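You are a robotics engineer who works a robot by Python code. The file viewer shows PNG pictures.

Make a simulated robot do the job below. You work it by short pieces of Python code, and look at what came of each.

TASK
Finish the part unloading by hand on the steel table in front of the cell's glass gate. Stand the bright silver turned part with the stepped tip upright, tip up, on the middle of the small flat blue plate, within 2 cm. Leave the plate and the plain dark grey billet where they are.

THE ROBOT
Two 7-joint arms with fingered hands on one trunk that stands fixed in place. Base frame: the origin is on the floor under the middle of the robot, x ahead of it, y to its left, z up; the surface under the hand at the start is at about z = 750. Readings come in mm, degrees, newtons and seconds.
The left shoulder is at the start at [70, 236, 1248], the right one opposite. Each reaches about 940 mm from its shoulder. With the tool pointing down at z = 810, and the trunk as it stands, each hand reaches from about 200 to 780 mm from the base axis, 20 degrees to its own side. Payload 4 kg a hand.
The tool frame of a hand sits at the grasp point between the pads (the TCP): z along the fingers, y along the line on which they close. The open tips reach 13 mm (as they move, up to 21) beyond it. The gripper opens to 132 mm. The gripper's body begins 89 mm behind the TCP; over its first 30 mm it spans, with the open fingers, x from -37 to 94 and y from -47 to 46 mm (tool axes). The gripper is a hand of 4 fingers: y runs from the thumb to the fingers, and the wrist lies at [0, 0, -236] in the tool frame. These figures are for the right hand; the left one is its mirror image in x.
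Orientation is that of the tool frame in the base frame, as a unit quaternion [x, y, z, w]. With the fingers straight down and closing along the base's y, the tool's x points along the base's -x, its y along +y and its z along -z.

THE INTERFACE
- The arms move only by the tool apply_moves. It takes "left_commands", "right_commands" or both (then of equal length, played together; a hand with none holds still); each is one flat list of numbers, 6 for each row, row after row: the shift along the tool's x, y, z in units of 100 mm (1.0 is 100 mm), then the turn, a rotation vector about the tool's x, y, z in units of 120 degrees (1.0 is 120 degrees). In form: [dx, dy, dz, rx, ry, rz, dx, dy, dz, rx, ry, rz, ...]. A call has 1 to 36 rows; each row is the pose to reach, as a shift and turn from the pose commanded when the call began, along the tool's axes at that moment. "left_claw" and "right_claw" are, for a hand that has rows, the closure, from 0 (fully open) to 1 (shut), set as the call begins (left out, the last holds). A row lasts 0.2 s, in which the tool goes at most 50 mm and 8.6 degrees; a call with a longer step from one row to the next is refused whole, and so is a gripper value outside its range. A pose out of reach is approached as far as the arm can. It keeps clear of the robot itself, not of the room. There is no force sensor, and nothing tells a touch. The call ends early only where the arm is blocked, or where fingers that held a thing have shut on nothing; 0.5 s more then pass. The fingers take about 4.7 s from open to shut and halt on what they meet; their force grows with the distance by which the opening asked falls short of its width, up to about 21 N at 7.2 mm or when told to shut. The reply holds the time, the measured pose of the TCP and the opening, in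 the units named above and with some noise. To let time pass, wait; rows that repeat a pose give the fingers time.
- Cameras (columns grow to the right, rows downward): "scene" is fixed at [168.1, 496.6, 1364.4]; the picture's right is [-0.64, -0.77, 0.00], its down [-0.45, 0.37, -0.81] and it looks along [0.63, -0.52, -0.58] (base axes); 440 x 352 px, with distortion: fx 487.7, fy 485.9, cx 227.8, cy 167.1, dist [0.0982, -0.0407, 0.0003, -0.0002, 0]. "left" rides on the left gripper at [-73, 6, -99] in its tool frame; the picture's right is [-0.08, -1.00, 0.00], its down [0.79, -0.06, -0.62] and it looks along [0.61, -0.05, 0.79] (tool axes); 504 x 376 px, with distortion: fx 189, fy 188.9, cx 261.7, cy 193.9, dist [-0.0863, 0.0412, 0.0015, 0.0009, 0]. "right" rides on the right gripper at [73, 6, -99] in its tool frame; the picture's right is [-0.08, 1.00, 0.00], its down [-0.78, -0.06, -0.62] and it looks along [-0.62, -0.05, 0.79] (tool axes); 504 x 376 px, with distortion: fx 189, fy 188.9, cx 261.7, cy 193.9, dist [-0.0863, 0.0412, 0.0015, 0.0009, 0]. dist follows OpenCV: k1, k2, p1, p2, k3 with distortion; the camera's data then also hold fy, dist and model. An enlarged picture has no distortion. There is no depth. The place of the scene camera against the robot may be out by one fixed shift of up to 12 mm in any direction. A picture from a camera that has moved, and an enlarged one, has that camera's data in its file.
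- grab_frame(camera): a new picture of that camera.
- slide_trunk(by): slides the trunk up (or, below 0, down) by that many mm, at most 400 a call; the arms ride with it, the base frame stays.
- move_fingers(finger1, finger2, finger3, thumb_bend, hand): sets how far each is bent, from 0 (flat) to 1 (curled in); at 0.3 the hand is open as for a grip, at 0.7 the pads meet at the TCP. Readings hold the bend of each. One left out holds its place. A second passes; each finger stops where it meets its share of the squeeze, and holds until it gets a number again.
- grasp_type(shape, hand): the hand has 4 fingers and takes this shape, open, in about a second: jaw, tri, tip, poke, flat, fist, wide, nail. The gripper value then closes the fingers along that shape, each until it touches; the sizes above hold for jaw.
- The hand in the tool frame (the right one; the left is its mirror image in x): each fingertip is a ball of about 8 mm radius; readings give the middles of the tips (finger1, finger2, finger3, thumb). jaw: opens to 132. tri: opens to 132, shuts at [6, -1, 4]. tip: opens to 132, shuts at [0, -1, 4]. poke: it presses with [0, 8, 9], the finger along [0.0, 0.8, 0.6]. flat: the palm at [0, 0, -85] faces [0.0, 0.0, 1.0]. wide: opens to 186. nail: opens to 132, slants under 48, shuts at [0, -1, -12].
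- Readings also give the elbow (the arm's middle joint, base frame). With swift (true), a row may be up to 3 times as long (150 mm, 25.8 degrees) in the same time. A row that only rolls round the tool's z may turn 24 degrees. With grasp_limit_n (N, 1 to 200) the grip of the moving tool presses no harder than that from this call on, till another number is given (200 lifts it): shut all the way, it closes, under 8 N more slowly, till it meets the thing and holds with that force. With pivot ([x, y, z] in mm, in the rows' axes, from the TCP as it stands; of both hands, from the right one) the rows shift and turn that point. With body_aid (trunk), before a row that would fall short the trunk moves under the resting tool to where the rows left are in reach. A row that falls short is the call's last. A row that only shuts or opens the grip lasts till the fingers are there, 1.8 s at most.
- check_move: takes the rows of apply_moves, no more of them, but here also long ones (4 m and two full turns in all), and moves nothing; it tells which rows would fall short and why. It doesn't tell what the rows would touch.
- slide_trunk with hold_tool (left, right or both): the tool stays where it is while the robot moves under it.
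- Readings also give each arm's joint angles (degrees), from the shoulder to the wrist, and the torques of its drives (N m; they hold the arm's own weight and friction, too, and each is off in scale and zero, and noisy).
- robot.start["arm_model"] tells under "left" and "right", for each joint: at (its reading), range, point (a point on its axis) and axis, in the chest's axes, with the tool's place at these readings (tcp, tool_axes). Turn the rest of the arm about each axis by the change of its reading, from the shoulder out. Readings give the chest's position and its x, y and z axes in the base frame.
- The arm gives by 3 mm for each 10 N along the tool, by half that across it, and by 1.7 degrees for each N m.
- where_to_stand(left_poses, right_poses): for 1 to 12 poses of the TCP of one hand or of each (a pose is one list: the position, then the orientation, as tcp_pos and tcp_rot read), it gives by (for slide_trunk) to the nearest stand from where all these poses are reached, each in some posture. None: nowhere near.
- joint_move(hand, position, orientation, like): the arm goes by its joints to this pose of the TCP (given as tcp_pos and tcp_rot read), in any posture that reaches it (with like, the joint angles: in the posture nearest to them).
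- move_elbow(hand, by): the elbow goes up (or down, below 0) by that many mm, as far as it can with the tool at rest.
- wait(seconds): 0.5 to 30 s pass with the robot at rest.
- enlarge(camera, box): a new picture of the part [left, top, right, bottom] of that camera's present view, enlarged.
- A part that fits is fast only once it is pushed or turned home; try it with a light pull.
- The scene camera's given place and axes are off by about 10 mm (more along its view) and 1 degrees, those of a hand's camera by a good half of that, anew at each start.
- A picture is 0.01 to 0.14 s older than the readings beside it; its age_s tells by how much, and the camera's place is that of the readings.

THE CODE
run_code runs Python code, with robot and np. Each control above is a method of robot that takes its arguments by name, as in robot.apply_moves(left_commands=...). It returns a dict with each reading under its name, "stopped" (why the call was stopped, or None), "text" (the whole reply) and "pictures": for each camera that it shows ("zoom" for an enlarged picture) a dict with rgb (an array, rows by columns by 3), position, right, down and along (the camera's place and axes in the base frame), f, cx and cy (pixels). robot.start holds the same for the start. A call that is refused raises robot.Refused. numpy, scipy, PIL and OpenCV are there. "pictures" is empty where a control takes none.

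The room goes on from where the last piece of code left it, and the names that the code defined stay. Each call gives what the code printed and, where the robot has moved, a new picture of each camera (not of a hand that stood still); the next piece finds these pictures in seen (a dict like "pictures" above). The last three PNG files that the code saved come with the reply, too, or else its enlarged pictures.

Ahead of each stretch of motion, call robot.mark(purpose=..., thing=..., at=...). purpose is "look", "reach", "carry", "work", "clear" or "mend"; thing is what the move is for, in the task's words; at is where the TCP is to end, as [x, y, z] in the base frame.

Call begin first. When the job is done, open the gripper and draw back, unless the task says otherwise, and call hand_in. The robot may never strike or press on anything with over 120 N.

Request:
begin()

```text
The code runs in /workdir/runs/start0.
clock: 0.0
left_tcp_pos: [574.4, 387.5, 1048.9]
left_tcp_rot: [0.0, 1.0, 0.0, 0.0]
left_opening: 131.6
left_shape: jaw
left_bend: [0.3, 0.3, 0.3, 0.3]
left_fingertips: [[-23.2, 74.0, 5.0], [0.6, 74.1, 4.4], [22.6, 74.5, 4.8], [-0.1, -76.5, 4.8]]
left_joint angles: [-40.3, 146.3, 21.3, 90.1, -54.3, 39.2, -135.7]
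left_joint torques: [17.44, 7.27, 4.73, -5.4, 0.36, -0.01, -0.13]
left_elbow: [281.5, 418.4, 1457.6]
right_tcp_pos: [548.0, -114.3, 1076.8]
right_tcp_rot: [0.001, 1.0, 0.0, -0.001]
right_opening: 131.7
right_shape: jaw
right_bend: [0.3, 0.3, 0.3, 0.3]
right_fingertips: [[22.7, 73.6, 4.7], [-0.5, 73.9, 5.2], [-23.3, 73.6, 6.0], [-0.4, -74.8, 3.6]]
right_joint angles: [118.8, 22.9, -107.0, 92.7, -83.7, 25.9, 67.4]
right_joint torques: [18.9, -0.48, 7.79, -2.79, -0.13, 0.23, -0.08]
right_elbow: [366.3, -344.4, 1400.7]
trunk travel left (down, up): [-728.0, 212.0]
chest position: [4.1, 1.0, 1248.0]
chest axes: [[1.0, -0.0002, -0.0039], [0.0002, 1.0, -0.0008], [0.0039, 0.0008, 1.0]]
at 0 s; pictures: scene, right, left
```

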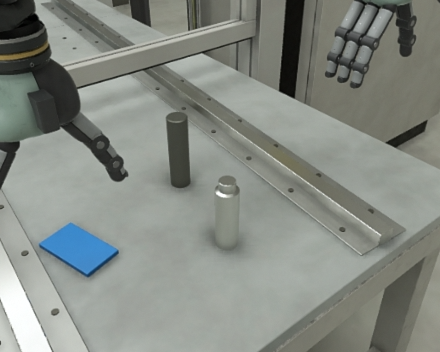

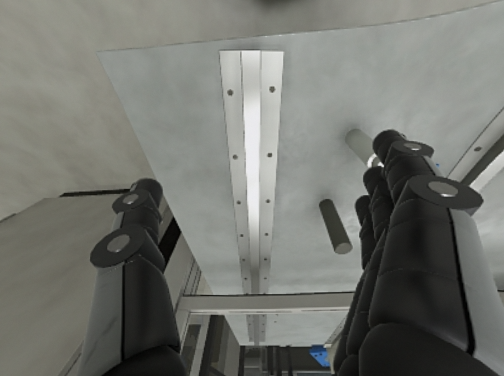

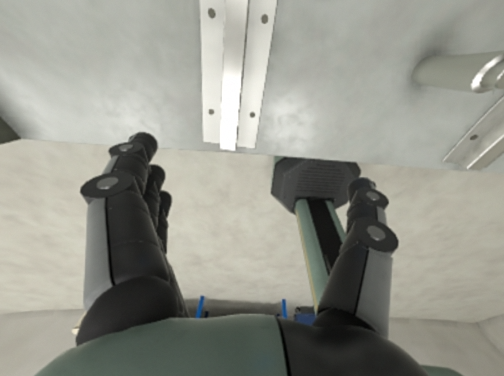

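```python
import numpy as np, cv2
from PIL import Image
S=robot.start
print(S.keys())
for k,p in S['pictures'].items():
    print(k,{a:(b if a!='rgb' else b.shape) for a,b in p.items()})
print(S['arm_model'])
z1=robot.enlarge(camera='scene',box=[185,165,275,260])['pictures']['zoom']
z2=robot.enlarge(camera='scene',box=[30,205,130,285])['pictures']['zoom']
z3=robot.enlarge(camera='scene',box=[0,0,440,352])['pictures']['zoom']
for i,z in enumerate([z1,z2,z3]):
    print({a:(b if a!='rgb' else b.shape) for a,b in z.items()})
    Image.fromarray(z['rgb']).save(f'z{i}.png')
```

```text
dict_keys(['stopped', 'text', 'clock', 'left_tcp_pos', 'left_tcp_rot', 'left_opening', 'left_shape', 'left_bend', 'left_fingertips', 'left_joint angles', 'left_joint torques', 'left_elbow', 'right_tcp_pos', 'right_tcp_rot', 'right_opening', 'right_shape', 'right_bend', 'right_fingertips', 'right_joint angles', 'right_joint torques', 'right_elbow', 'trunk travel left (down, up)', 'chest position', 'chest axes', 'pictures', 'arm_model'])
scene {'position': array([ 168.1,  496.6, 1364.4]), 'right': array([-0.6397, -0.7687,  0.    ]), 'down': array([-0.4466,  0.3716, -0.8139]), 'along': array([ 0.6256, -0.5206, -0.5809]), 'f': 487.7, 'cx': 227.8, 'cy': 167.1, 'fy': 485.9, 'dist': array([ 0.0982, -0.0407,  0.0003, -0.0002,  0.    ]), 'model': 'radial', 'age_s': 0.125, 'rgb': (352, 440, 3)}
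right {'position': array([ 474.8, -108.4, 1175.4]), 'right': array([ 0.0787,  0.9969, -0.0018]), 'down': array([ 0.7859, -0.0609,  0.6153]), 'along': array([ 0.6133, -0.0498, -0.7882]), 'f': 189.0, 'cx': 261.7, 'cy': 193.9, 'fy': 188.9, 'dist': array([-0.0863,  0.0412,  0.0015,  0.0009,  0.    ]), 'model': 'radial', 'age_s': 0.037, 'rgb': (376, 504, 3)}
left {'position': array([ 648.5,  394.1, 1146.3]), 'right': array([ 7.75e-02, -9.97e-01, -8.00e-04]), 'down': array([-0.7839, -0.0614,  0.6178]), 'along': array([-0.616 , -0.0473, -0.7863]), 'f': 189.0, 'cx': 261.7, 'cy': 193.9, 'fy': 188.9, 'dist': array([-0.0863,  0.0412,  0.0015,  0.0009,  0.    ]), 'model': 'radial', 'age_s': 0.045, 'rgb': (376, 504, 3)}
{'left': {'at': [-40.29, 146.27, 21.29, 90.09, -54.31, 39.21, -135.73], 'range': [[-66.0, 170.0], [-23.0, 147.0], [-147.0, 147.0], [2.0, 144.0], [-84.0, 84.0], [-115.0, 115.0], [-172.0, 172.0]], 'point': [[65.1, 161.2, 0.7], [65.1, 234.5, 0.7], [120.9, 292.3, 67.1], [277.5, 417.7, 208.0], [530.3, 350.4, 102.8], [565.3, 385.9, 42.2], [565.7, 386.0, -12.8]], 'axis': [[0.0, -1.0, -0.0008], [0.7653, 0.0005, -0.6437], [-0.5354, -0.5547, -0.6369], [-0.0552, 0.7755, -0.629], [-0.5367, -0.5542, -0.6362], [-0.716, 0.6981, -0.0041], [-0.0066, -0.0009, 1.0]], 'slides': [False, False, False, False, False, False, False], 'tcp': [566.8, 386.1, -194.1], 'tool_axes': [[-1.0, 0.0001, -0.0066], [0.0001, 1.0, 0.0009], [0.0066, 0.0009, -1.0]]}, 'right': {'at': [118.81, 22.86, -106.97, 92.7, -83.72, 25.94, 67.38], 'range': [[-66.0, 170.0], [-23.0, 147.0], [-147.0, 147.0], [2.0, 144.0], [-84.0, 84.0], [-115.0, 115.0], [-172.0, 172.0]], 'point': [[65.1, -163.3, 0.4], [65.1, -236.5, 0.3], [149.1, -277.0, 46.9], [359.6, -343.9, 153.3], [505.4, -103.0, 140.5], [537.6, -116.2, 70.1], [538.0, -116.1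, 15.1]], 'axis': [[0.0, -1.0, -0.0008], [0.4853, 0.0007, -0.8743], [0.8057, -0.3888, 0.4469], [-0.3651, 0.2682, 0.8915], [0.8268, -0.3467, 0.4429], [0.3854, 0.9228, 0.003], [0.0068, 0.0004, -1.0]], 'slides': [False, False, False, False, False, False, False], 'tcp': [539.2, -116.1, -166.2], 'tool_axes': [[-1.0, 0.0008, -0.0068], [0.0008, 1.0, 0.0004], [0.0068, 0.0004, -1.0]]}}
{'position': array([ 168.1,  496.6, 1364.4]), 'right': array([-0.6397, -0.7687,  0.    ]), 'down': array([-0.4466,  0.3716, -0.8139]), 'along': array([ 0.6256, -0.5206, -0.5809]), 'f': 1800.7, 'cx': 211.8, 'cy': 7.6, 'age_s': 0.125, 'rgb': (351, 440, 3)}
{'position': array([ 168.1,  496.6, 1364.4]), 'right': array([-0.6397, -0.7687,  0.    ]), 'down': array([-0.4466,  0.3716, -0.8139]), 'along': array([ 0.6256, -0.5206, -0.5809]), 'f': 2143.4, 'cx': 860.8, 'cy': -164.6, 'age_s': 0.125, 'rgb': (351, 440, 3)}
{'position': array([ 168.1,  496.6, 1364.4]), 'right': array([-0.6397, -0.7687,  0.    ]), 'down': array([-0.4466,  0.3716, -0.8139]), 'along': array([ 0.6256, -0.5206, -0.5809]), 'f': 490.0, 'cx': 227.3, 'cy': 166.7, 'age_s': 0.125, 'rgb': (351, 440, 3)}
at 0 s; pictures: z0.png, z1.png, z2.png
```

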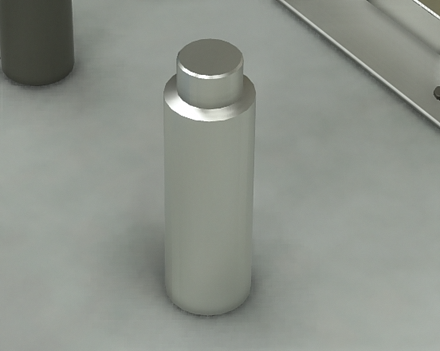

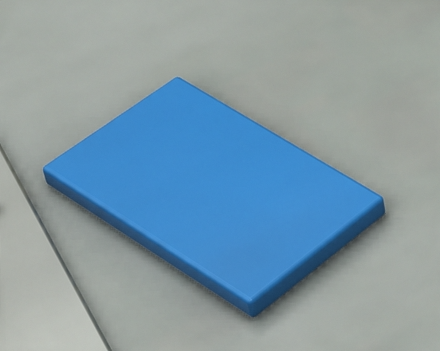

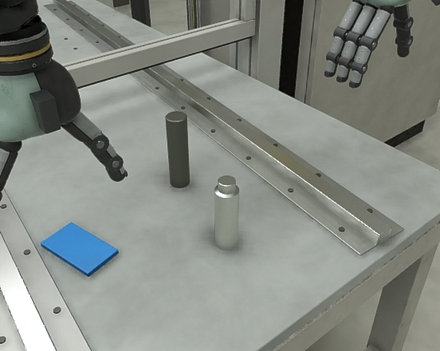

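```python
def ray(p,u,v):
    if 'dist' in p:
        K=np.array([[p['f'],0,p['cx']],[0,p.get('fy',p['f']),p['cy']],[0,0,1]])
        x,y=cv2.undistortPoints(np.array([[[u,v]]],float),K,np.array(p['dist']))[0,0]
    else:
        x,y=(u-p['cx'])/p['f'],(v-p['cy'])/p['f']
    d=np.array(p['along'])+x*np.array(p['right'])+y*np.array(p['down'])
    return np.array(p['position']),d/np.linalg.norm(d)
def onz(p,u,v,z):
    o,d=ray(p,u,v); return o+d*(z-o[2])/d[2]
def proj(p,P):
    q=np.array(P,float)-p['position']
    c=np.array([q@p['right'],q@p['down'],q@p['along']])
    if 'dist' in p:
        K=np.array([[p['f'],0,p['cx']],[0,p.get('fy',p['f']),p['cy']],[0,0,1]])
        return cv2.projectPoints(c[None],np.zeros(3),np.zeros(3),K,np.array(p['dist']))[0][0,0]
    return np.array([p['cx']+p['f']*c[0]/c[2],p['cy']+p['f']*c[1]/c[2]])
def tri(rs):
    A=np.zeros((3,3));b=np.zeros(3)
    for o,d in rs:
        M=np.eye(3)-np.outer(d,d);A+=M;b+=M@o
    X=np.linalg.solve(A,b)
    return X,[np.linalg.norm(np.cross(X-o,d)) for o,d in rs]
np.set_printoptions(precision=1,suppress=True)
print('base',onz(z1,209,287,750), onz(z1,166,285,750),onz(z1,252,285,750))
for uv in [(178,77),(384,198),(253,304),(43,168)]: print(onz(z2,*uv,758))
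print('billet',onz(z3,180,182,750))
a=robot.enlarge(camera='left',box=[400,30,504,120])['pictures']['zoom']
b=robot.enlarge(camera='right',box=[300,110,420,270])['pictures']['zoom']
Image.fromarray(a['rgb']).save('a.png');Image.fromarray(b['rgb']).save('b.png')
for z in (a,b):print({a:(b if a!='rgb' else b.shape) for a,b in z.items()})
```

```text
base [652.3  95.4 750. ] [666.6 110.5 750. ] [640.   78.6 750. ]
[870.4 285.8 758. ]
[752.4 254.6 758. ]
[735.  319.7 758. ]
[854.4 351.1 758. ]
billet [850.5  56.  750. ]
{'position': array([ 648.5,  394.1, 1146.3]), 'right': array([ 0.1, -1. , -0. ]), 'down': array([-0.8, -0.1,  0.6]), 'along': array([-0.6, -0. , -0.8]), 'f': 743.0, 'cx': -514.9, 'cy': 674.2, 'age_s': 0.045, 'rgb': (376, 504, 3)}
{'position': array([ 474.8, -108.4, 1175.4]), 'right': array([ 0.1,  1. , -0. ]), 'down': array([ 0.8, -0.1,  0.6]), 'along': array([ 0.6, -0. , -0.8]), 'f': 425.1, 'cx': 22.5, 'cy': 198.1, 'age_s': 0.037, 'rgb': (376, 504, 3)}
at 0 s; pictures: a.png, b.png
```

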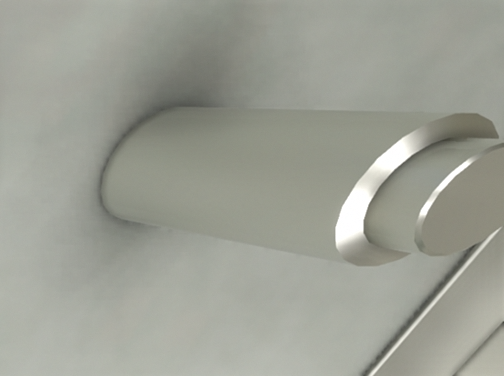

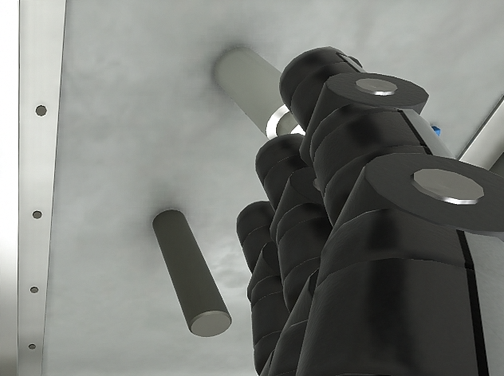

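```python
P=S['pictures']
print('tip',tri([ray(z1,210,58),ray(a,471,198)]))
print('billet top',tri([ray(z3,177,117),ray(b,209,323)]))
print('billet base',tri([ray(z3,180,182),ray(b,169,222)]))
print('part base', tri([ray(z1,209,287),ray(a,146,163),ray(b,237,70)]))
for n,c,uv in [('a',a,(146,163)),('b',b,(237,70)),('z',z1,(209,287))]: print(n,onz(c,*uv,750))
# rail bolts
for s,r in [((342,229),(272,89)),((371,210.5),(230,92)),((291,190),(269.5,155)),((321,175),(235,156.5)),((248,158),(268.5,201))]:
    print(tri([ray(P['scene'],*s),ray(P['right'],*r)]))
for k in P: Image.fromarray(P[k]['rgb']).resize((P[k]['rgb'].shape[1]*2,P[k]['rgb'].shape[0]*2),Image.LANCZOS).save(k+'.png')
```

```text
tip (array([646.8, 101.1, 890.4]), [np.float64(3.5119499593237875), np.float64(3.511949959323649)])
billet top (array([853.9,  52.2, 906.7]), [np.float64(5.203995744599983), np.float64(5.2039957445999585)])
billet base (array([856.7,  54.2, 749.3]), [np.float64(3.6583551333680435), np.float64(3.6583551333681634)])
part base (array([650.8,  98.1, 750.7]), [np.float64(1.867311557280678), np.float64(6.252301603999363), np.float64(5.22977307597146)])
a [646.  102.5 750. ]
b [656.5  97.5 750. ]
z [652.3  95.4 750. ]
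(array([542. , -91.5, 749.2]), [np.float64(4.209287687993464), np.float64(4.209287687993419)])
(array([ 541.3, -177.5,  747.5]), [np.float64(4.9106390487910705), np.float64(4.910639048790921)])
(array([ 689.2, -106.2,  744.8]), [np.float64(0.8676217828128321), np.float64(0.867621782812934)])
(array([ 686. , -193.2,  744.4]), [np.float64(0.28475073832200976), np.float64(0.2847507383223713)])
(array([ 836.9, -117.8,  743.8]), [np.float64(1.6335157069553767), np.float64(1.6335157069550932)])
at 0 s; pictures: scene.png, right.png, left.png
```

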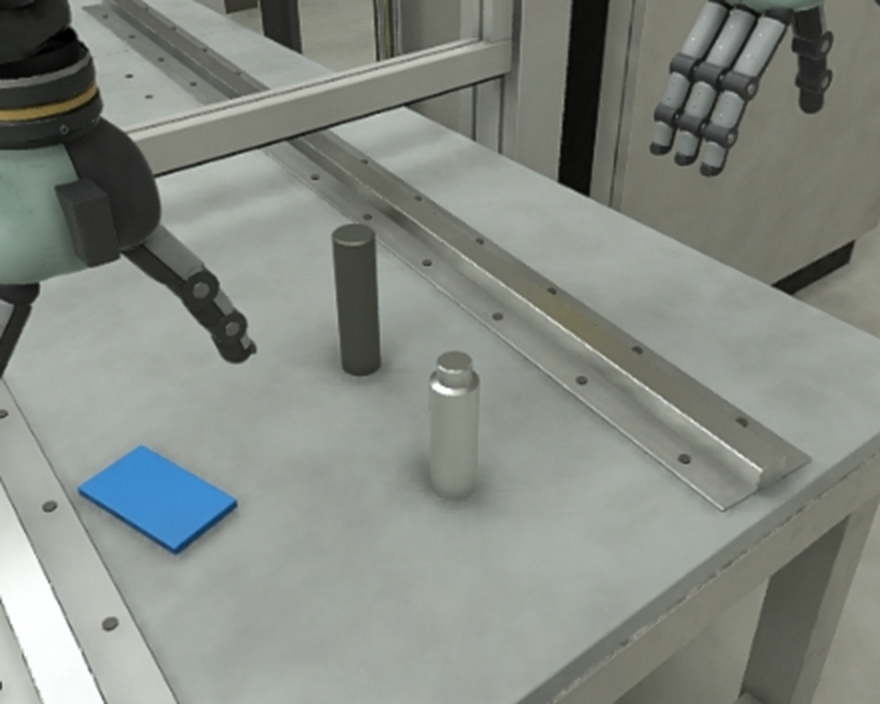

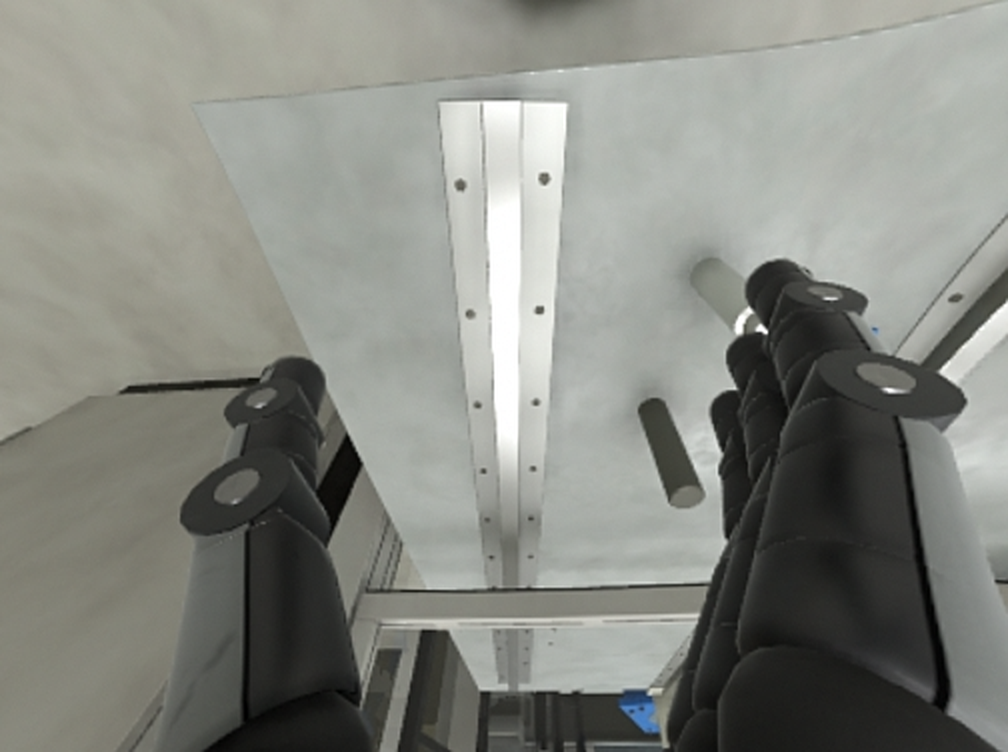

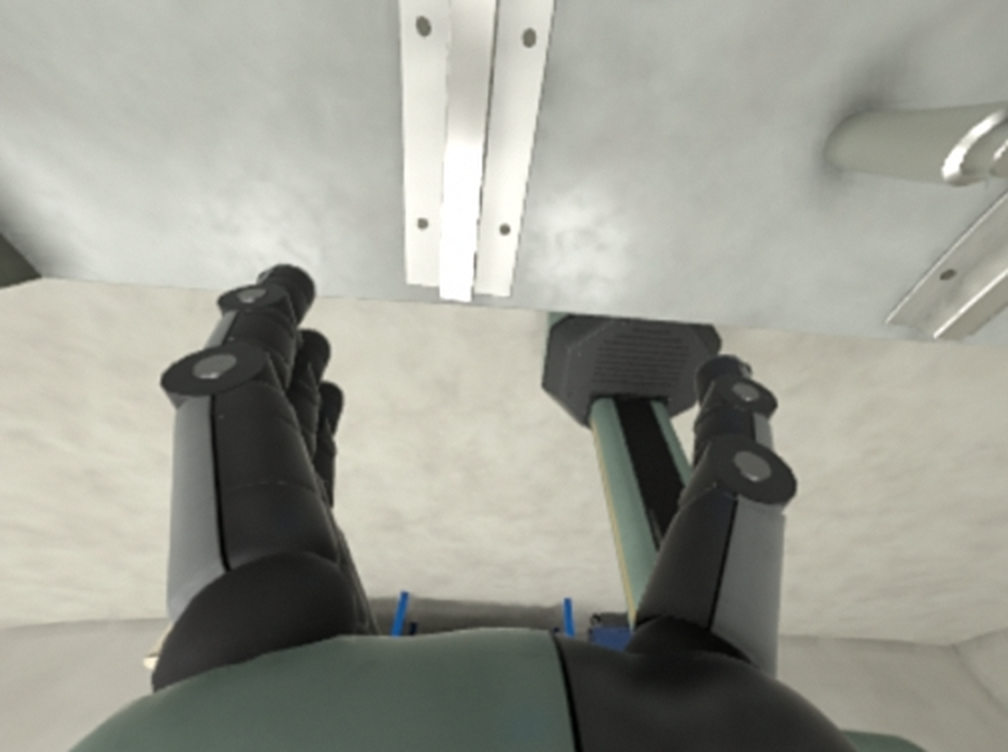

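```python
from scipy.spatial.transform import Rotation as R, Slerp
def ori(yaw,pitch):
    y,p=np.radians([yaw,pitch])
    z=np.array([np.cos(y)*np.cos(p),np.sin(y)*np.cos(p),-np.sin(p)])
    yy=np.array([-np.sin(y),np.cos(y),0]);x=np.cross(yy,z)
    return R.from_matrix(np.c_[x,yy,z])
cmdP=np.array(S['left_tcp_pos'],float);cmdR=R.from_quat(S['left_tcp_rot'])
def rows(poses,P0=None,R0=None):
    P0=cmdP if P0 is None else P0;R0=cmdR if R0 is None else R0
    out=[]
    for p,r in poses:
        out+=list(R0.inv().apply(np.array(p)-P0)/100)+list((R0.inv()*r).as_rotvec(degrees=True)/120)
    return [float(v) for v in out]
def bez(pts,t):
    pts=[np.array(p,float) for p in pts]
    while len(pts)>1: pts=[(1-t)*a+t*b for a,b in zip(pts,pts[1:])]
    return pts[0]
def path(pts,r0,r1,n,ease=True):
    sl=Slerp([0,1],R.concatenate([r0,r1]));o=[]
    for i in range(1,n+1):
        t=i/n
        s=0.5*t+0.5*(3*t*t-2*t**3) if ease else t
        s=min(s,1.0)
        o.append((bez(pts,s),sl(s)))
    return o
part=np.array([650,99.]);plate=np.array([803,303.])
for yaw,pitch,yaw2 in [(-30,12,0),(-20,12,0),(-40,12,-10),(-30,20,0),(-30,5,0)]:
    r=ori(yaw,pitch);d=r.apply([0,0,1]);r2=ori(yaw2,pitch);d2=r2.apply([0,0,1])
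    g=np.r_[part,830]-8*d;pre=g-95*d
    pl=np.r_[plate,838]-8*d2
    ps=path([cmdP,pre+[-30,60,60],pre],cmdR,r,16)+path([pre,g],r,r,3)+path([g,g+[0,0,60],pl+[0,0,60],pl],r,r2,10)+path([pl,pl-100*d2],r2,r2,3)
    print(yaw,pitch,robot.check_move(left_commands=rows(ps))['text'])
```

```text
-30 12 left hand would fall short: row 11, 12, 13, 14, 15, 16, 17, 18, 19, 20, 21, 22, 23, 24, 25, 26, 27, 28, 29, 30, 31, 32 (row 11: joint 1 at its end (1 is at the shoulder); short by 5.0 mm and 2.0 degrees; another posture of the arm reaches the last pose; with body_aid the robot looks for a place from which the rows are in reach)
left fingertips at the last pose, as now bent (base frame): [[706.0, 376.0, 883.0], [702.0, 376.0, 860.0], [697.0, 376.0, 838.0], [701.0, 226.0, 861.0]]
-20 12 left hand would fall short: row 11, 12, 13, 14, 15, 16, 17, 18, 19, 20, 21, 22, 23, 24, 25, 26, 27, 28, 29, 30, 31, 32 (row 11: joint 1, 2 at its end (1 is at the shoulder); short by 10.0 mm and 3.0 degrees; another posture of the arm reaches the last pose; with body_aid the robot looks for a place from which the rows are in reach)
left fingertips at the last pose, as now bent (base frame): [[706.0, 376.0, 883.0], [702.0, 376.0, 860.0], [697.0, 376.0, 838.0], [701.0, 226.0, 861.0]]
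-40 12 left hand would fall short: row 12, 13, 14, 15, 16, 17, 18, 19, 20, 21, 22, 23, 24, 25, 26, 27, 28, 29, 30, 31, 32 (row 12: joint 1 at its end (1 is at the shoulder); short by 17.0 mm and 6.0 degrees; another posture of the arm reaches the last pose; with body_aid the robot looks for a place from which the rows are in reach)
left fingertips at the last pose, as now bent (base frame): [[721.0, 392.0, 883.0], [716.0, 393.0, 860.0], [711.0, 394.0, 838.0], [689.0, 245.0, 861.0]]
-30 20 left hand would fall short: row 13, 14, 15, 16, 17, 18, 19, 20, 21, 22, 23, 24, 25, 26, 27, 28, 29, 30, 31, 32 (row 13: joint 1, 2 at its end (1 is at the shoulder); short by 15.0 mm and 5.0 degrees; another posture of the arm reaches the last pose; with body_aid the robot looks for a place from which the rows are in reach)
left fingertips at the last pose, as now bent (base frame): [[713.0, 376.0, 896.0], [706.0, 376.0, 874.0], [698.0, 376.0, 852.0], [705.0, 226.0, 874.0]]
-30 5 left hand would fall short: row 11, 12, 13, 14, 15, 16, 17, 18, 19, 20, 21, 22, 23, 24, 25, 26, 27, 28, 29, 30, 31, 32 (row 11: joint 1, 2 at its end (1 is at the shoulder); short by 19.0 mm and 7.0 degrees; another posture of the arm reaches the last pose; with body_aid the robot looks for a place from which the rows are in reach)
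left fingertips at the last pose, as now bent (base frame): [[702.0, 376.0, 871.0], [700.0, 376.0, 848.0], [698.0, 376.0, 825.0], [699.0, 226.0, 848.0]]
at 0 s; pictures: scene
```

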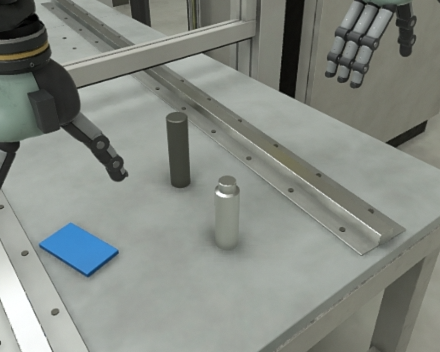

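```python
from scipy.optimize import least_squares
M=S['arm_model']['left']
at=np.array(M['at']);rng=np.array(M['range']);pts0=np.array(M['point']);ax0=np.array(M['axis']);ax0/=np.linalg.norm(ax0,axis=1)[:,None]
CP=np.array(S['chest position']);CA=np.array(S['chest axes']).T
def fk(q,dz=0):
    Rm=np.eye(3);t=np.zeros(3);js=[]
    for i in range(7):
        js.append(Rm@pts0[i]+t)
        Ri=R.from_rotvec(ax0[i]*np.radians(q[i]-at[i])).as_matrix()
        ti=pts0[i]-Ri@pts0[i]
        t=Rm@ti+t;Rm=Rm@Ri
    p=Rm@np.array(M['tcp'])+t;Ro=Rm@np.array(M['tool_axes']).T
    return CA@p+CP+[0,0,dz],R.from_matrix(CA@Ro),np.array(js)@CA.T+CP+[0,0,dz]
print(fk(at)[0],fk(at)[2])
def ik(p,r,q0,dz=0,w=0.02):
    def f(q):
        a,b,_=fk(q,dz);return np.r_[a-p,5*(r.inv()*b).as_rotvec(degrees=True),w*(q-q0)]
    s=least_squares(f,np.clip(q0,rng[:,0]+.1,rng[:,1]-.1),bounds=(rng[:,0],rng[:,1]))
    return s.x,np.linalg.norm(s.fun[:6])
r=ori(-30,12);d=r.apply([0,0,1]);g=np.r_[part,830]-8*d;pre=g-95*d
rs=np.random.RandomState(0)
for i in range(20):
    q0=at if i==0 else rs.uniform(rng[:,0],rng[:,1])
    q,e=ik(pre,r,q0)
    if e<2 or i==0: print(q,round(e,1),fk(q)[2][3])
for dz in (0,-100,-200,-300):
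    q,e=ik(pre,r,at,dz);print(dz,q,e,fk(q,dz)[2][3])
```

```text
[ 570.2  386.8 1051.4] [[  69.2  162.2 1248.3]
 [  69.2  235.5 1248.3]
 [ 125.3  293.3 1314.4]
 [ 282.5  418.8 1454.6]
 [ 534.9  351.4 1348.5]
 [ 569.6  386.8 1287.7]
 [ 569.8  386.9 1232.7]]
[ -66.   147.     2.9  120.8   48.   -31.  -172. ] 109.7 [ 349.   423.3 1338.5]
[ 37.7  57.6 -94.6 108.6  38.4 -12.  142.2] 0.0 [ 197.3  512.1 1078.7]
[ -2.  -23.   39.9 104.9 -69.9 -26.7  82.7] 0.0 [ 81.8 118.3 920. ]
[-10.   -9.7  23.  107.  -54.6 -18.3  90.4] 0.0 [ 38.1 188.9 904. ]
0 [ -66.   147.     2.9  120.8   48.   -31.  -172. ] 109.65218340737795 [ 349.   423.3 1338.5]
-100 [ -66.   147.     4.7  120.7   54.5  -32.6 -172. ] 59.931754112128274 [ 349.4  422.4 1238.8]
-200 [ -48.7  147.     0.1  132.5   51.9  -35.5 -172. ] 33.50429082013076 [ 308.8  424.5 1217.1]
-300 [ -32.7  135.1    3.3  140.    37.   -34.2 -172. ] 0.15581369733103936 [ 229.2  479.5 1139.4]
at 0 s; pictures: none, as the robot has not moved
```

```python
def marg(q): return np.min(np.r_[q-rng[:,0],rng[:,1]-q])
def ikm(p,r,q0,dz=0):
    def f(q):
        a,b,_=fk(q,dz)
        m=np.minimum(q-rng[:,0],rng[:,1]-q)
        return np.r_[a-p,5*(r.inv()*b).as_rotvec(degrees=True),0.003*(q-q0),0.05*np.maximum(0,20-m)]
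    s=least_squares(f,np.clip(q0,rng[:,0]+.1,rng[:,1]-.1),bounds=(rng[:,0],rng[:,1]),max_nfev=60)
    return s.x,np.linalg.norm(s.fun[:6])
for dz in (0,-150):
  for nm,xy in (('part',part),('plate',plate)):
    print(dz,nm)
    for pitch in (10,20,30,45,60):
        o=[]
        for yaw in (-90,-70,-50,-30,-10,10):
            r=ori(yaw,pitch);q,e=ikm(np.r_[xy,838]-8*r.apply([0,0,1]),r,at,dz)
            o.append('%5.0f'%marg(q) if e<2 else '    -')
        print('  ',pitch,*o)
```

```text
0 part
   10     -     -     -     -     -     -
   20     -     -     -     -     -     -
   30     -     -     -     -     -     -
   45     -     -     -     -     -     -
   60     -     -     -     -     -     -
0 plate
   10     -     -     -     -     -     -
   20     -     -     -     -     -     -
   30     -     -     -     -     -     -
   45     -     -     -     -     -     -
   60     -     -     -     -     -     -
-150 part
   10     -     -     -     -     -     -
   20     -     -     0     0     -     -
   30     -     0     3     3     -     -
   45     -     -     3     3     -     -
   60     -     -     0     -     -     -
-150 plate
   10     -     -     -     -     -     -
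   20     -     -     -     -     -     -
   30     -     -     -     0     0     -
   45     -     -     -     0     1     -
   60     -     -     -     -     -     -
at 0 s; pictures: none, as the robot has not moved
```

```python
hp=np.array([[x,y,z] for x in(-40,40) for y in(-85,82) for z in(13,-60)]+[[-94,0,-89],[-94,0,-130],[37,0,-130],[0,0,0]])
def sweep(q1):
    p0=fk(at)[0];p1=fk(q1)[0];u=(p1-p0)/np.linalg.norm(p1-p0)
    for t in np.linspace(0,1,11):
        p,rr,js=fk(at+(q1-at)*t);H=rr.apply(hp)+p
        dd=np.linalg.norm(np.c_[H[:,:2]-part,np.maximum(0,H[:,2]-890)],axis=1).min()
        print('  ',round(t,1),p,'dev',round(np.linalg.norm(np.cross(p-p0,u))),'zmin',round(H[:,2].min()),'part',round(dd),'elb',js[3])
for yaw,pitch in [(-25,12)]:
    r=ori(yaw,pitch);d=r.apply([0,0,1]);g=np.r_[part,830]-8*d
    for back,up in [(130,60),(130,20)]:
      pre=g-back*d+[0,0,up]
      for q0 in ([37,57,-94,108,38,-12,142],[15,30,-60,108,10,-12,120]):
        q,e=ikm(pre,r,np.array(q0,float));print(pre,q,e);sweep(q)
        qg,e=ikm(g,r,q);print('grasp',qg,e,fk(qg)[2][3:].tolist())
        for y2 in (-25,-10,0):
            r2=ori(y2,pitch);qp,e=ikm(np.r_[plate,838]-8*r2.apply([0,0,1]),r2,qg);print('plate',y2,qp,round(e,1))
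```

```text
[527.7 156.  918.7] [ 38.7  64.  -96.4 125.   44.8 -22.8 134.9] 0.0006435974110950579
   0.0 [ 570.2  386.8 1051.4] dev 0 zmin 1038 part 254 elb [ 282.5  418.8 1454.6]
   0.1 [ 563.7  462.8 1043.3] dev 48 zmin 1018 part 315 elb [ 235.7  463.8 1452.8]
   0.2 [ 548.4  514.  1021.2] dev 97 zmin 983 part 371 elb [ 189.7  503.  1436.9]
   0.3 [532.6 536.6 987.9] dev 140 zmin 937 part 427 elb [ 148.6  535.3 1407.8]
   0.4 [522.6 529.8 950.3] dev 169 zmin 895 part 383 elb [ 116.2  559.7 1367.9]
   0.5 [520.6 496.5 916.2] dev 180 zmin 876 part 335 elb [  95.2  575.8 1320.3]
   0.6 [525.5 442.3 892.3] dev 170 zmin 817 part 289 elb [  87.4  583.2 1269. ]
   0.7 [533.2 374.2 882.4] dev 142 zmin 794 part 230 elb [  93.2  582.1 1218.1]
   0.8 [538.7 299.7 886.2] dev 100 zmin 794 part 203 elb [ 111.8  573.1 1171.7]
   0.9 [537.7 225.2 900.1] dev 51 zmin 817 part 148 elb [ 141.4  556.8 1133.3]
   1.0 [527.7 156.  918.7] dev 0 zmin 877 part 138 elb [ 179.3  534.1 1105.6]
grasp [ 41.5  42.9 -92.7  94.1  36.4 -18.6 145.9] 0.00011742793656743388 [[250.99267479032008, 449.19839737934916, 1041.0207549125132], [373.66205154201026, 250.78396070549823, 882.6267443272225], [433.4546903544589, 199.99411339865884, 880.9298967611287], [482.2257484789436, 177.30329249780831, 869.4532715063912]]
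plate -25 [ 42.1  41.2 -64.7  56.2   7.5  16.6 152.2] 0.0
plate -10 [ 38.   40.2 -64.   65.9  17.3  -5.  152.2] 0.0
plate 0 [ 38.5  37.6 -67.4  67.9  25.4 -18.2 152.1] 0.0
[527.7 156.  918.7] [ -1.3  56.6 -45.9 125.9  23.3 -19.2 127. ] 0.0031141257064496745
   0.0 [ 570.2  386.8 1051.4] dev 0 zmin 1038 part 254 elb [ 282.5  418.8 1454.6]
   0.1 [ 562.1  434.8 1026.2] dev 47 zmin 1002 part 286 elb [ 248.4  465.2 1440.1]
   0.2 [550.  463.9 994. ] dev 92 zmin 960 part 312 elb [ 213.1  505.2 1416.2]
   0.3 [537.6 472.5 958.4] dev 129 zmin 911 part 348 elb [ 178.7  537.8 1383.4]
   0.4 [527.8 461.2 923.8] dev 153 zmin 876 part 329 elb [ 147.2  562.1 1342.8]
   0.5 [522.4 432.  895. ] dev 163 zmin 853 part 279 elb [ 120.2  577.2 1295.8]
   0.6 [521.3 388.5 875.7] dev 157 zmin 803 part 246 elb [  99.1  583.  1244.4]
   0.7 [523.4 335.2 868.6] dev 135 zmin 783 part 201 elb [  85.   579.1 1190.6]
   0.8 [526.7 276.3 874.2] dev 99 zmin 784 part 177 elb [  78.2  565.9 1136.8]
   0.9 [528.9 215.8 891.7] dev 53 zmin 808 part 160 elb [  78.8  543.7 1085.2]
   1.0 [527.7 156.  918.7] dev 0 zmin 877 part 138 elb [  86.3  513.2 1038. ]
grasp [ 14.2  35.4 -50.6  95.8  15.2 -11.5 126.3] 0.0001199457012587464 [[161.72941227482733, 417.1471976547999, 965.2532998674782], [366.84180391679365, 241.31511275733035, 884.5270773737898], [433.46427224082566, 200.00819183352294, 880.9427804696265], [482.2257500255917, 177.30330285644527, 869.453277408976]]
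plate -25 [ 35.8  37.9 -46.9  56.3  -4.5  16.8 139.2] 0.0
plate -10 [ 28.6  34.6 -41.8  66.6   7.   -2.5 137.2] 0.0
plate 0 [ 26.7  30.1 -40.9  69.   16.3 -12.7 133.4] 0.0
[527.7 156.  878.7] [ 33.5  60.6 -94.4 118.6  46.  -18.7 134.6] 6.316770418520941e-05
   0.0 [ 570.2  386.8 1051.4] dev 0 zmin 1038 part 254 elb [ 282.5  418.8 1454.6]
   0.1 [ 564.8  463.6 1041.2] dev 56 zmin 1015 part 315 elb [ 236.8  465.3 1450.2]
   0.2 [ 549.9  516.9 1016.7] dev 110 zmin 979 part 373 elb [ 191.8  505.5 1431.9]
   0.3 [533.8 542.2 980.7] dev 157 zmin 929 part 432 elb [ 151.4  538.2 1400.8]
   0.4 [522.5 538.6 939.3] dev 189 zmin 885 part 389 elb [ 119.3  562.5 1358.8]
   0.5 [518.9 508.1 900.2] dev 200 zmin 859 part 344 elb [  98.2  577.7 1309.3]
   0.6 [522.4 455.3 870.2] dev 190 zmin 795 part 301 elb [  89.8  583.6 1256. ]
   0.7 [529.5 386.9 853.7] dev 160 zmin 766 part 239 elb [  94.7  580.4 1203. ]
   0.8 [535.5 310.  851.6] dev 114 zmin 760 part 203 elb [ 112.   568.6 1154.2]
   0.9 [535.9 231.1 861.5] dev 59 zmin 779 part 151 elb [ 140.2  549.1 1113.1]
   1.0 [527.7 156.  878.7] dev 0 zmin 837 part 135 elb [ 176.7  522.8 1082.2]
grasp [ 39.7  42.9 -89.9  94.3  35.2 -18.  144.8] 9.415974322629658e-05 [[245.31070247421135, 449.16317908404926, 1036.1381130400023], [373.0452870233249, 250.04608950872938, 882.7074294473662], [433.4552427067656, 199.99482094496787, 880.9307806353809], [482.2257552181133, 177.3032924335821, 869.4532358789568]]
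plate -25 [ 42.1  41.2 -64.6  56.2   7.4  16.6 152.2] 0.0
plate -10 [ 38.   40.2 -63.9  65.9  17.2  -5.  152.2] 0.0
plate 0 [ 38.5  37.6 -67.4  67.9  25.3 -18.2 152.1] 0.0
[527.7 156.  878.7] [ -4.6  52.  -44.2 119.9  22.3 -13.8 124.4] 0.0030876801691133346
   0.0 [ 570.2  386.8 1051.4] dev 0 zmin 1038 part 254 elb [ 282.5  418.8 1454.6]
   0.1 [ 562.2  436.3 1025.1] dev 52 zmin 1001 part 287 elb [ 248.4  467.2 1437.7]
   0.2 [549.5 467.5 991. ] dev 100 zmin 956 part 315 elb [ 212.7  508.6 1411. ]
   0.3 [536.1 478.8 952.7] dev 139 zmin 906 part 354 elb [ 177.5  541.8 1375.3]
   0.4 [525.  470.1 914.4] dev 165 zmin 868 part 337 elb [ 144.8  565.6 1331.7]
   0.5 [518.1 443.  880.7] dev 176 zmin 836 part 289 elb [ 116.5  579.4 1281.9]
   0.6 [515.9 400.6 855.6] dev 169 zmin 782 part 258 elb [  93.9  582.8 1227.8]
   0.7 [517.7 346.8 842.2] dev 146 zmin 757 part 212 elb [  78.   575.7 1171.9]
   0.8 [521.7 285.7 841.9] dev 109 zmin 751 part 180 elb [  69.4  558.4 1116.3]
   0.9 [525.8 221.2 854.5] dev 59 zmin 772 part 164 elb [  68.   531.4 1063.7]
   1.0 [527.7 156.  878.7] dev 0 zmin 837 part 135 elb [  73.3  495.8 1016.2]
grasp [ 12.5  34.2 -47.5  95.9  13.3 -11.2 124.6] 9.528654994621102e-05 [[155.0090732820954, 411.49864761590294, 959.6240476899634], [366.5172750659756, 240.77747178101762, 884.6352379521587], [433.46513192785494, 200.00960375708362, 880.9435747272194], [482.2257573149698, 177.30330304594878, 869.4532440747838]]
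plate -25 [ 35.   37.2 -44.1  56.2  -6.5  16.7 137. ] 0.0
plate -10 [ 27.6  33.6 -38.9  66.7   5.4  -2.4 135. ] 0.0
plate 0 [ 25.6  28.9 -38.   69.1  15.1 -12.2 131.2] 0.0
at 0 s; pictures: none, as the robot has not moved
```

```python
for pitch,pp in [(25,[525,160,990]),(20,[525,160,990]),(12,[525,160,990])]:
    r1=ori(-25,pitch);p1=np.array(pp,float)
    q,e=ikm(p1,r1,np.array([20,50,-70,120,25,-20,130.]));print(p1,q,e);sweep(q)
```

```text
[525. 160. 990.] [  9.3  64.7 -33.8 139.  -10.5 -42.  156.6] 0.02831763816021761
   0.0 [ 570.2  386.8 1051.4] dev 0 zmin 1038 part 254 elb [ 282.5  418.8 1454.6]
   0.1 [ 560.2  436.5 1036.5] dev 33 zmin 1015 part 290 elb [ 246.8  461.  1446.5]
   0.2 [ 547.6  467.8 1014.4] dev 67 zmin 982 part 324 elb [ 210.9  498.1 1428.9]
   0.3 [536.1 479.4 987.9] dev 98 zmin 947 part 370 elb [ 177.1  529.3 1402.2]
   0.4 [528.1 471.4 960.9] dev 121 zmin 915 part 330 elb [ 147.3  553.8 1367.6]
   0.5 [524.8 445.  937.9] dev 134 zmin 905 part 284 elb [ 123.3  571.1 1326.2]
   0.6 [525.8 403.2 923.4] dev 134 zmin 862 part 254 elb [ 106.5  580.8 1280.1]
   0.7 [529.2 349.4 920.4] dev 120 zmin 844 part 206 elb [  97.8  582.7 1231.2]
   0.8 [532.3 288.  930.8] dev 91 zmin 849 part 194 elb [  97.5  576.7 1181.8]
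   0.9 [531.9 223.5 954.6] dev 51 zmin 877 part 164 elb [ 105.7  563.1 1134.2]
   1.0 [525. 160. 990.] dev 0 zmin 948 part 171 elb [ 121.6  542.1 1090.6]
[525. 160. 990.] [ 31.5  72.4 -69.1 138.1  16.1 -37.8 148.3] 0.006961381516678712
   0.0 [ 570.2  386.8 1051.4] dev 0 zmin 1038 part 254 elb [ 282.5  418.8 1454.6]
   0.1 [ 562.5  449.8 1044.6] dev 30 zmin 1022 part 304 elb [ 240.3  458.8 1454.4]
   0.2 [ 549.5  491.2 1027.4] dev 63 zmin 991 part 351 elb [ 198.7  494.5 1442.7]
   0.3 [ 537.   508.7 1002.5] dev 95 zmin 957 part 403 elb [ 160.7  524.9 1420.2]
   0.4 [529.2 501.9 974.9] dev 119 zmin 922 part 359 elb [ 128.9  549.4 1388.1]
   0.5 [527.5 473.  950.7] dev 131 zmin 913 part 312 elb [ 105.8  567.5 1348.7]
   0.6 [530.9 425.6 935.3] dev 129 zmin 869 part 273 elb [  93.   578.9 1304.6]
   0.7 [536.3 365.2 932. ] dev 112 zmin 849 part 225 elb [  91.2  583.4 1258.8]
   0.8 [539.7 297.4 941.8] dev 83 zmin 855 part 214 elb [ 100.5  581.2 1214.3]
   0.9 [536.9 227.6 962.4] dev 44 zmin 881 part 159 elb [ 120.1  572.5 1174.1]
   1.0 [525. 160. 990.] dev 0 zmin 948 part 171 elb [ 148.4  557.6 1140.6]
[525. 160. 990.] [ 26.7  70.  -73.2 135.4  32.4 -28.8 136.1] 0.00610555716943822
   0.0 [ 570.2  386.8 1051.4] dev 0 zmin 1038 part 254 elb [ 282.5  418.8 1454.6]
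   0.1 [ 563.3  446.3 1039.7] dev 32 zmin 1016 part 300 elb [ 241.5  460.1 1452.1]
   0.2 [ 551.1  483.6 1018.5] dev 67 zmin 982 part 339 elb [ 200.8  496.6 1438.4]
   0.3 [539.2 496.6 991.2] dev 99 zmin 943 part 383 elb [ 163.4  527.6 1414. ]
   0.4 [531.6 485.6 963.2] dev 122 zmin 909 part 348 elb [ 132.   552.1 1380.4]
   0.5 [529.6 453.4 940.7] dev 133 zmin 903 part 297 elb [ 108.6  569.8 1339.5]
   0.6 [532.1 405.1 928.6] dev 128 zmin 858 part 261 elb [  95.   580.3 1293.9]
   0.7 [536.2 346.4 929.1] dev 109 zmin 841 part 216 elb [  92.   583.5 1246.4]
   0.8 [538.4 283.1 941.9] dev 79 zmin 851 part 202 elb [  99.6  579.6 1200. ]
   0.9 [535.4 220.  963.7] dev 41 zmin 880 part 159 elb [ 117.2  568.8 1157.5]
   1.0 [525. 160. 990.] dev 0 zmin 948 part 168 elb [ 143.5  551.7 1121.2]
at 0 s; pictures: none, as the robot has not moved
```

```python
r1=ori(-25,12);p1=np.array([530,155,975.])
q,e=ikm(p1,r1,np.array([20,55,-70,125,28,-22,130.]));print(q,e)
robot.mark(purpose='reach',thing='bright silver turned part',at=p1.tolist())
o=robot.joint_move(hand='left',position=p1.tolist(),orientation=r1.as_quat().tolist(),like=q.tolist())
print(o['text'])
cmdP,cmdR=p1,r1
```

```text
[ 28.5  67.9 -76.5 132.9  34.  -28.  135.2] 0.0048193842615330525
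clock: 6.1
left_tcp_pos: [531.4, 156.0, 974.0]
left_tcp_rot: [0.167, 0.759, -0.138, 0.614]
left_opening: 131.7
left_shape: jaw
left_bend: [0.3, 0.3, 0.3, 0.3]
left_fingertips: [[-23.2, 74.0, 5.0], [0.6, 74.1, 4.4], [22.6, 74.5, 4.8], [-0.1, -76.5, 4.8]]
left_joint angles: [25.5, 67.7, -73.5, 133.4, 33.6, -27.9, 134.4]
left_joint torques: [8.1, 9.44, 6.83, 6.03, 1.72, 0.78, -0.3]
left_elbow: [147.3, 545.3, 1107.8]
right_tcp_pos: [547.8, -114.3, 1076.8]
right_tcp_rot: [0.001, 1.0, 0.0, -0.001]
right_opening: 131.7
right_shape: jaw
right_bend: [0.3, 0.3, 0.3, 0.3]
right_fingertips: [[22.7, 73.6, 4.7], [-0.5, 73.9, 5.2], [-23.3, 73.6, 6.0], [-0.4, -74.8, 3.6]]
right_joint angles: [118.7, 22.7, -107.1, 92.4, -83.8, 26.0, 67.2]
right_joint torques: [19.08, -0.67, 7.63, -2.66, -0.16, 0.18, -0.11]
right_elbow: [367.3, -338.5, 1399.0]
trunk travel left (down, up): [-728.0, 212.0]
chest position: [3.6, 1.1, 1249.1]
chest axes: [[1.0, 0.0, -0.003], [0.0, 1.0, -0.0009], [0.003, 0.0009, 1.0]]
at 6 s; pictures: scene, left
```

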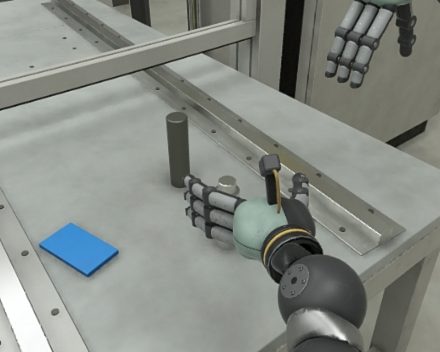

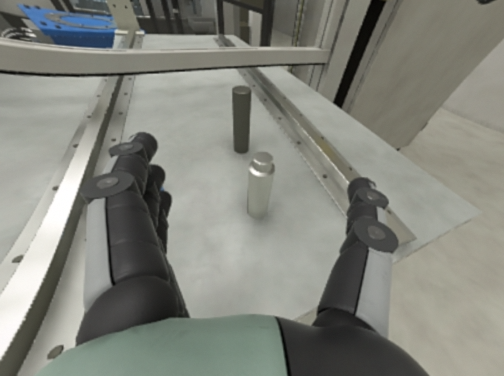

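```python
seen1=seen;o1=o
c=robot.enlarge(camera='left',box=[210,140,310,225])['pictures']['zoom']
c2=robot.enlarge(camera='left',box=[195,78,295,160])['pictures']['zoom']
s1=robot.enlarge(camera='scene',box=[170,140,330,260])['pictures']['zoom']
def circ(im,p,c,r,col=(255,0,0)):
    for t in np.linspace(0,2*np.pi,40):
        u,v=proj(p,np.array(c)+[r*np.cos(t),r*np.sin(t),0]);cv2.circle(im,(int(round(u)),int(round(v))),1,col,-1)
im=c['rgb'].copy();circ(im,c,[650,99,750],21);circ(im,c,[650,99,888],15);Image.fromarray(im).save('c.png')
Image.fromarray(c2['rgb']).save('c2.png')
im=s1['rgb'].copy()
for t in o['left_fingertips']:
    u,v=proj(s1,R.from_quat(o['left_tcp_rot']).apply(t)+o['left_tcp_pos']);cv2.circle(im,(int(u),int(v)),2,(255,0,0),-1)
Image.fromarray(im).save('s1.png')
```

```text
at 6 s; pictures: c.png, c2.png, s1.png
```

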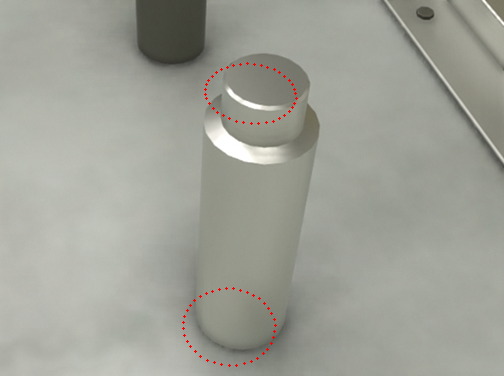

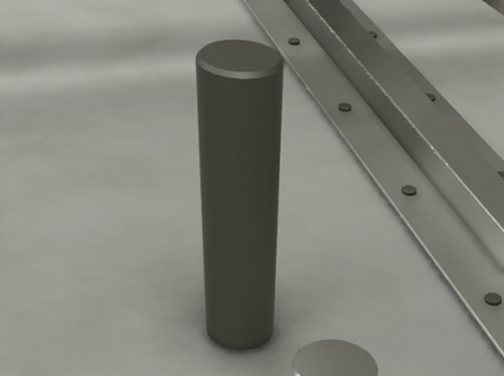

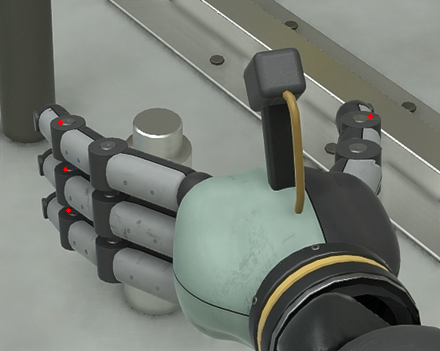

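```python
print(onz(c,241,312,750),onz(c,266.5,81,888),tri([ray(c,266.5,81),ray(a,471,198)]))
obs=[('s',z1,'tip',(210,58.5)),('l',a,'tip',(471,198)),('l',c,'tip',(266.5,80.5)),
('s',z1,'base',(209,287)),('l',a,'base',(146,163)),('r',b,'base',(237,70)),('l',c,'base',(241,312)),
('s',z3,'bt',(177,117)),('r',b,'bt',(209,323)),('l',c2,'bt',(239,56)),
('s',z3,'bb',(180,182)),('r',b,'bb',(169,222)),('l',c2,'bb',(239.5,331)),
('s',P['scene'],'b1',(342.3,229.3)),('r',P['right'],'b1',(272,89)),('l',P['left'],'b1',(473.7,137)),
('s',P['scene'],'b2',(290.8,190)),('r',P['right'],'b2',(269.5,155)),
('s',P['scene'],'b3',(248.5,158)),('r',P['right'],'b3',(268,201)),('l',c2,'b3',(493,298)),
('s',P['scene'],'b4',(213.3,131.3)),('r',P['right'],'b4',(266.3,234)),('l',c2,'b4',(409,190)),
('s',P['scene'],'b5',(183.5,108.3)),('r',P['right'],'b5',(265.3,259)),('l',c2,'b5',(345,107)),
('s',P['scene'],'l2',(55,311.7)),('l',P['left'],'l2',(264.5,18.5)),
]
fixed=[]
for t,uv in zip([o1['left_fingertips'][0],o1['left_fingertips'][3]],[(53,119),(355,117)]):
    fixed.append(('s',s1,R.from_quat(o1['left_tcp_rot']).apply(t)+o1['left_tcp_pos'],uv))
def corr(p,e):
    A=np.c_[p['right'],p['down'],p['along']];B=A@R.from_rotvec(e[3:],degrees=True).as_matrix()
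    q=dict(p);q['position']=p['position']+A@e[:3];q['right'],q['down'],q['along']=B.T;return q
def ba():
    names=sorted({n for _,_,n,_ in obs})
    X0=np.array([tri([ray(p,*uv) for _,p,m,uv in obs if m==n])[0] for n in names])
    def un(x): return {k:x[6*i:6*i+6] for i,k in enumerate('slr')},dict(zip(names,x[18:].reshape(-1,3)))
    def f(x):
        E,X=un(x);r=[]
        for k,p,n,uv in obs: r+=list((proj(corr(p,E[k]),X[n])-uv)/p['f']/(0.0012 if k=='s' else 0.004))
        for k,p,Y,uv in fixed: r+=list((proj(corr(p,E[k]),Y)-uv)/p['f']/0.005)
        r+=list(E['s']/[7,7,10,.7,.7,.7])+list(E['l']/[4,4,6,.4,.4,.4])+list(E['r']/[4,4,6,.4,.4,.4])
        r+=list(X['tip'][:2]-X['base'][:2])+list(X['bt'][:2]-X['bb'][:2])+[X['base'][2]-X['bb'][2],(X['base'][2]-750)/4]
        r+=[X[n][2]-X['b1'][2] for n in ('b2','b3','b4','b5','l2')]
        return np.array(r)
    s=least_squares(f,np.r_[np.zeros(18),X0.ravel()]);print('cost',s.cost,np.abs(s.fun).max());return un(s.x)
E,X=ba();print(E,X)
z2c=corr(z2,E['s']);cs=np.array([onz(z2c,*uv,X['base'][2]+8) for uv in [(178,77),(384,198),(253,304),(43,168)]]);print(cs,cs.mean(0))
```

```text
[654.8  91.  750. ] [653.5  91.6 888. ] (array([647.7,  97. , 888.5]), [np.float64(4.962392244855394), np.float64(4.962392244855365)])
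cost 9.624362548612545 1.5290632725533844
{'s': array([ -0.4,   4.4, -15.3,   0.4,   0.5,  -0.5]), 'l': array([ 2.3,  4.2, -6.7, -0. ,  0.2,  0.3]), 'r': array([ 0.7, -3.6,  5.6,  0.3,  0.1, -0.5])} {'b1': array([534.7, -94. , 756.8]), 'b2': array([ 677.1, -105.5,  756.8]), 'b3': array([ 819.2, -116.4,  756.8]), 'b4': array([ 960.7, -128.3,  756.7]), 'b5': array([1102.1, -140.4,  756.7]), 'base': array([646.1,  91.6, 752.4]), 'bb': array([844.8,  51.5, 752.7]), 'bt': array([844.6,  51.1, 908.8]), 'l2': array([692.8, 388.9, 757. ]), 'tip': array([646.2,  91.5, 890.5])}
[[863.  284.8 760.4]
 [744.6 253.4 760.4]
 [726.4 319.3 760.4]
 [846.  350.9 760.4]] [795.  302.1 760.4]
at 6 s; pictures: none, as the robot has not moved
```

```python
def go(ps,**kw):
    global cmdP,cmdR
    o=robot.apply_moves(left_commands=rows(ps),**kw)
    cmdP,cmdR=np.array(ps[-1][0]),ps[-1][1]
    print('stopped',o['stopped'],'cmd',cmdP,'rot err',(cmdR.inv()*R.from_quat(o['left_tcp_rot'])).as_rotvec(degrees=True))
    for k in o:
        if k.startswith('left_') or k in('clock','chest position'): print(k,o[k])
    return o
part=np.array([647,92.]);rg=ori(-25,8);d=rg.apply([0,0,1]);g=np.r_[part,832]-7*d
pre=g-50*d
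ps=path([cmdP,pre-45*d+[0,0,15],pre],cmdR,rg,7)
print(robot.check_move(left_commands=rows(ps+[(g,rg)]))['text'])
robot.mark(purpose='reach',thing='bright silver turned part',at=g.tolist())
o=go(ps)
```

```text
every row is in reach
left fingertips at the last pose, as now bent (base frame): [[679.0, 159.0, 855.0], [676.0, 160.0, 832.0], [674.0, 161.0, 809.0], [612.0, 24.0, 832.0]]
stopped None cmd [595.8 115.9 839.9] rot err [ 0.5  0.1 -0. ]
clock 8.6
left_tcp_pos [596.1, 114.4, 839.7]
left_tcp_rot [0.166, 0.737, -0.145, 0.639]
left_opening 131.7
left_shape jaw
left_bend [0.3, 0.3, 0.3, 0.3]
left_fingertips [[-23.2, 74.0, 5.0], [0.6, 74.1, 4.4], [22.6, 74.5, 4.8], [-0.1, -76.5, 4.8]]
left_joint angles [23.6, 46.1, -76.0, 101.7, 36.8, -11.3, 133.4]
left_joint torques [10.7, 6.33, 6.03, 6.14, 1.91, 0.93, -0.1]
left_elbow [184.7, 464.9, 1010.1]
chest position [3.9, 0.7, 1248.7]
at 9 s; pictures: scene, left
```

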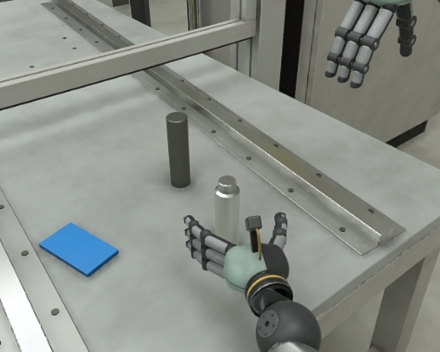

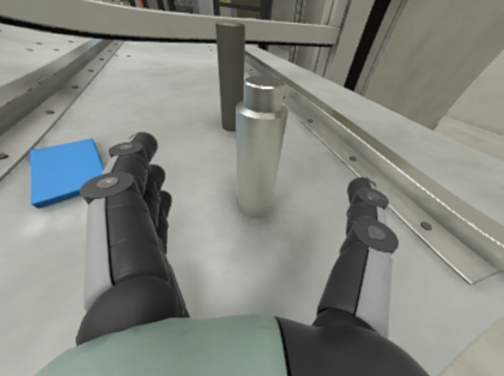

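```python
o2=o;seen2=seen
e1=robot.enlarge(camera='left',box=[170,70,360,225])['pictures']['zoom']
e2=robot.enlarge(camera='left',box=[10,125,130,220])['pictures']['zoom']
s2=robot.enlarge(camera='scene',box=[170,165,310,280])['pictures']['zoom']
im=e1['rgb'].copy();ec=corr(e1,E['l']);circ(im,ec,X['base'],20);circ(im,ec,X['tip'],14);Image.fromarray(im).resize((1008,752),Image.LANCZOS).save('e1.png')
im=e2['rgb'].copy()
for q in cs:
    u,v=proj(corr(e2,E['l']),q);cv2.circle(im,(int(u),int(v)),2,(255,0,0),-1)
Image.fromarray(im).save('e2.png')
im=s2['rgb'].copy()
for t in o['left_fingertips']:
    u,v=proj(corr(s2,E['s']),R.from_quat(o['left_tcp_rot']).apply(t)+o['left_tcp_pos']);cv2.circle(im,(int(u),int(v)),2,(255,0,0),-1)
Image.fromarray(im).save('s2.png')
for t in o['left_fingertips']:
    Y=R.from_quat(o['left_tcp_rot']).apply(t)+o['left_tcp_pos'];print(proj(seen['left'],Y),proj(corr(seen['left'],E['l']),Y))
```

```text
[144.1 144.2] [146.1 140.9]
[153.9 178. ] [155.3 173.4]
[161.6 202.5] [162.5 197.2]
[373.  191.3] [363.9 185. ]
at 9 s; pictures: e1.png, e2.png, s2.png
```

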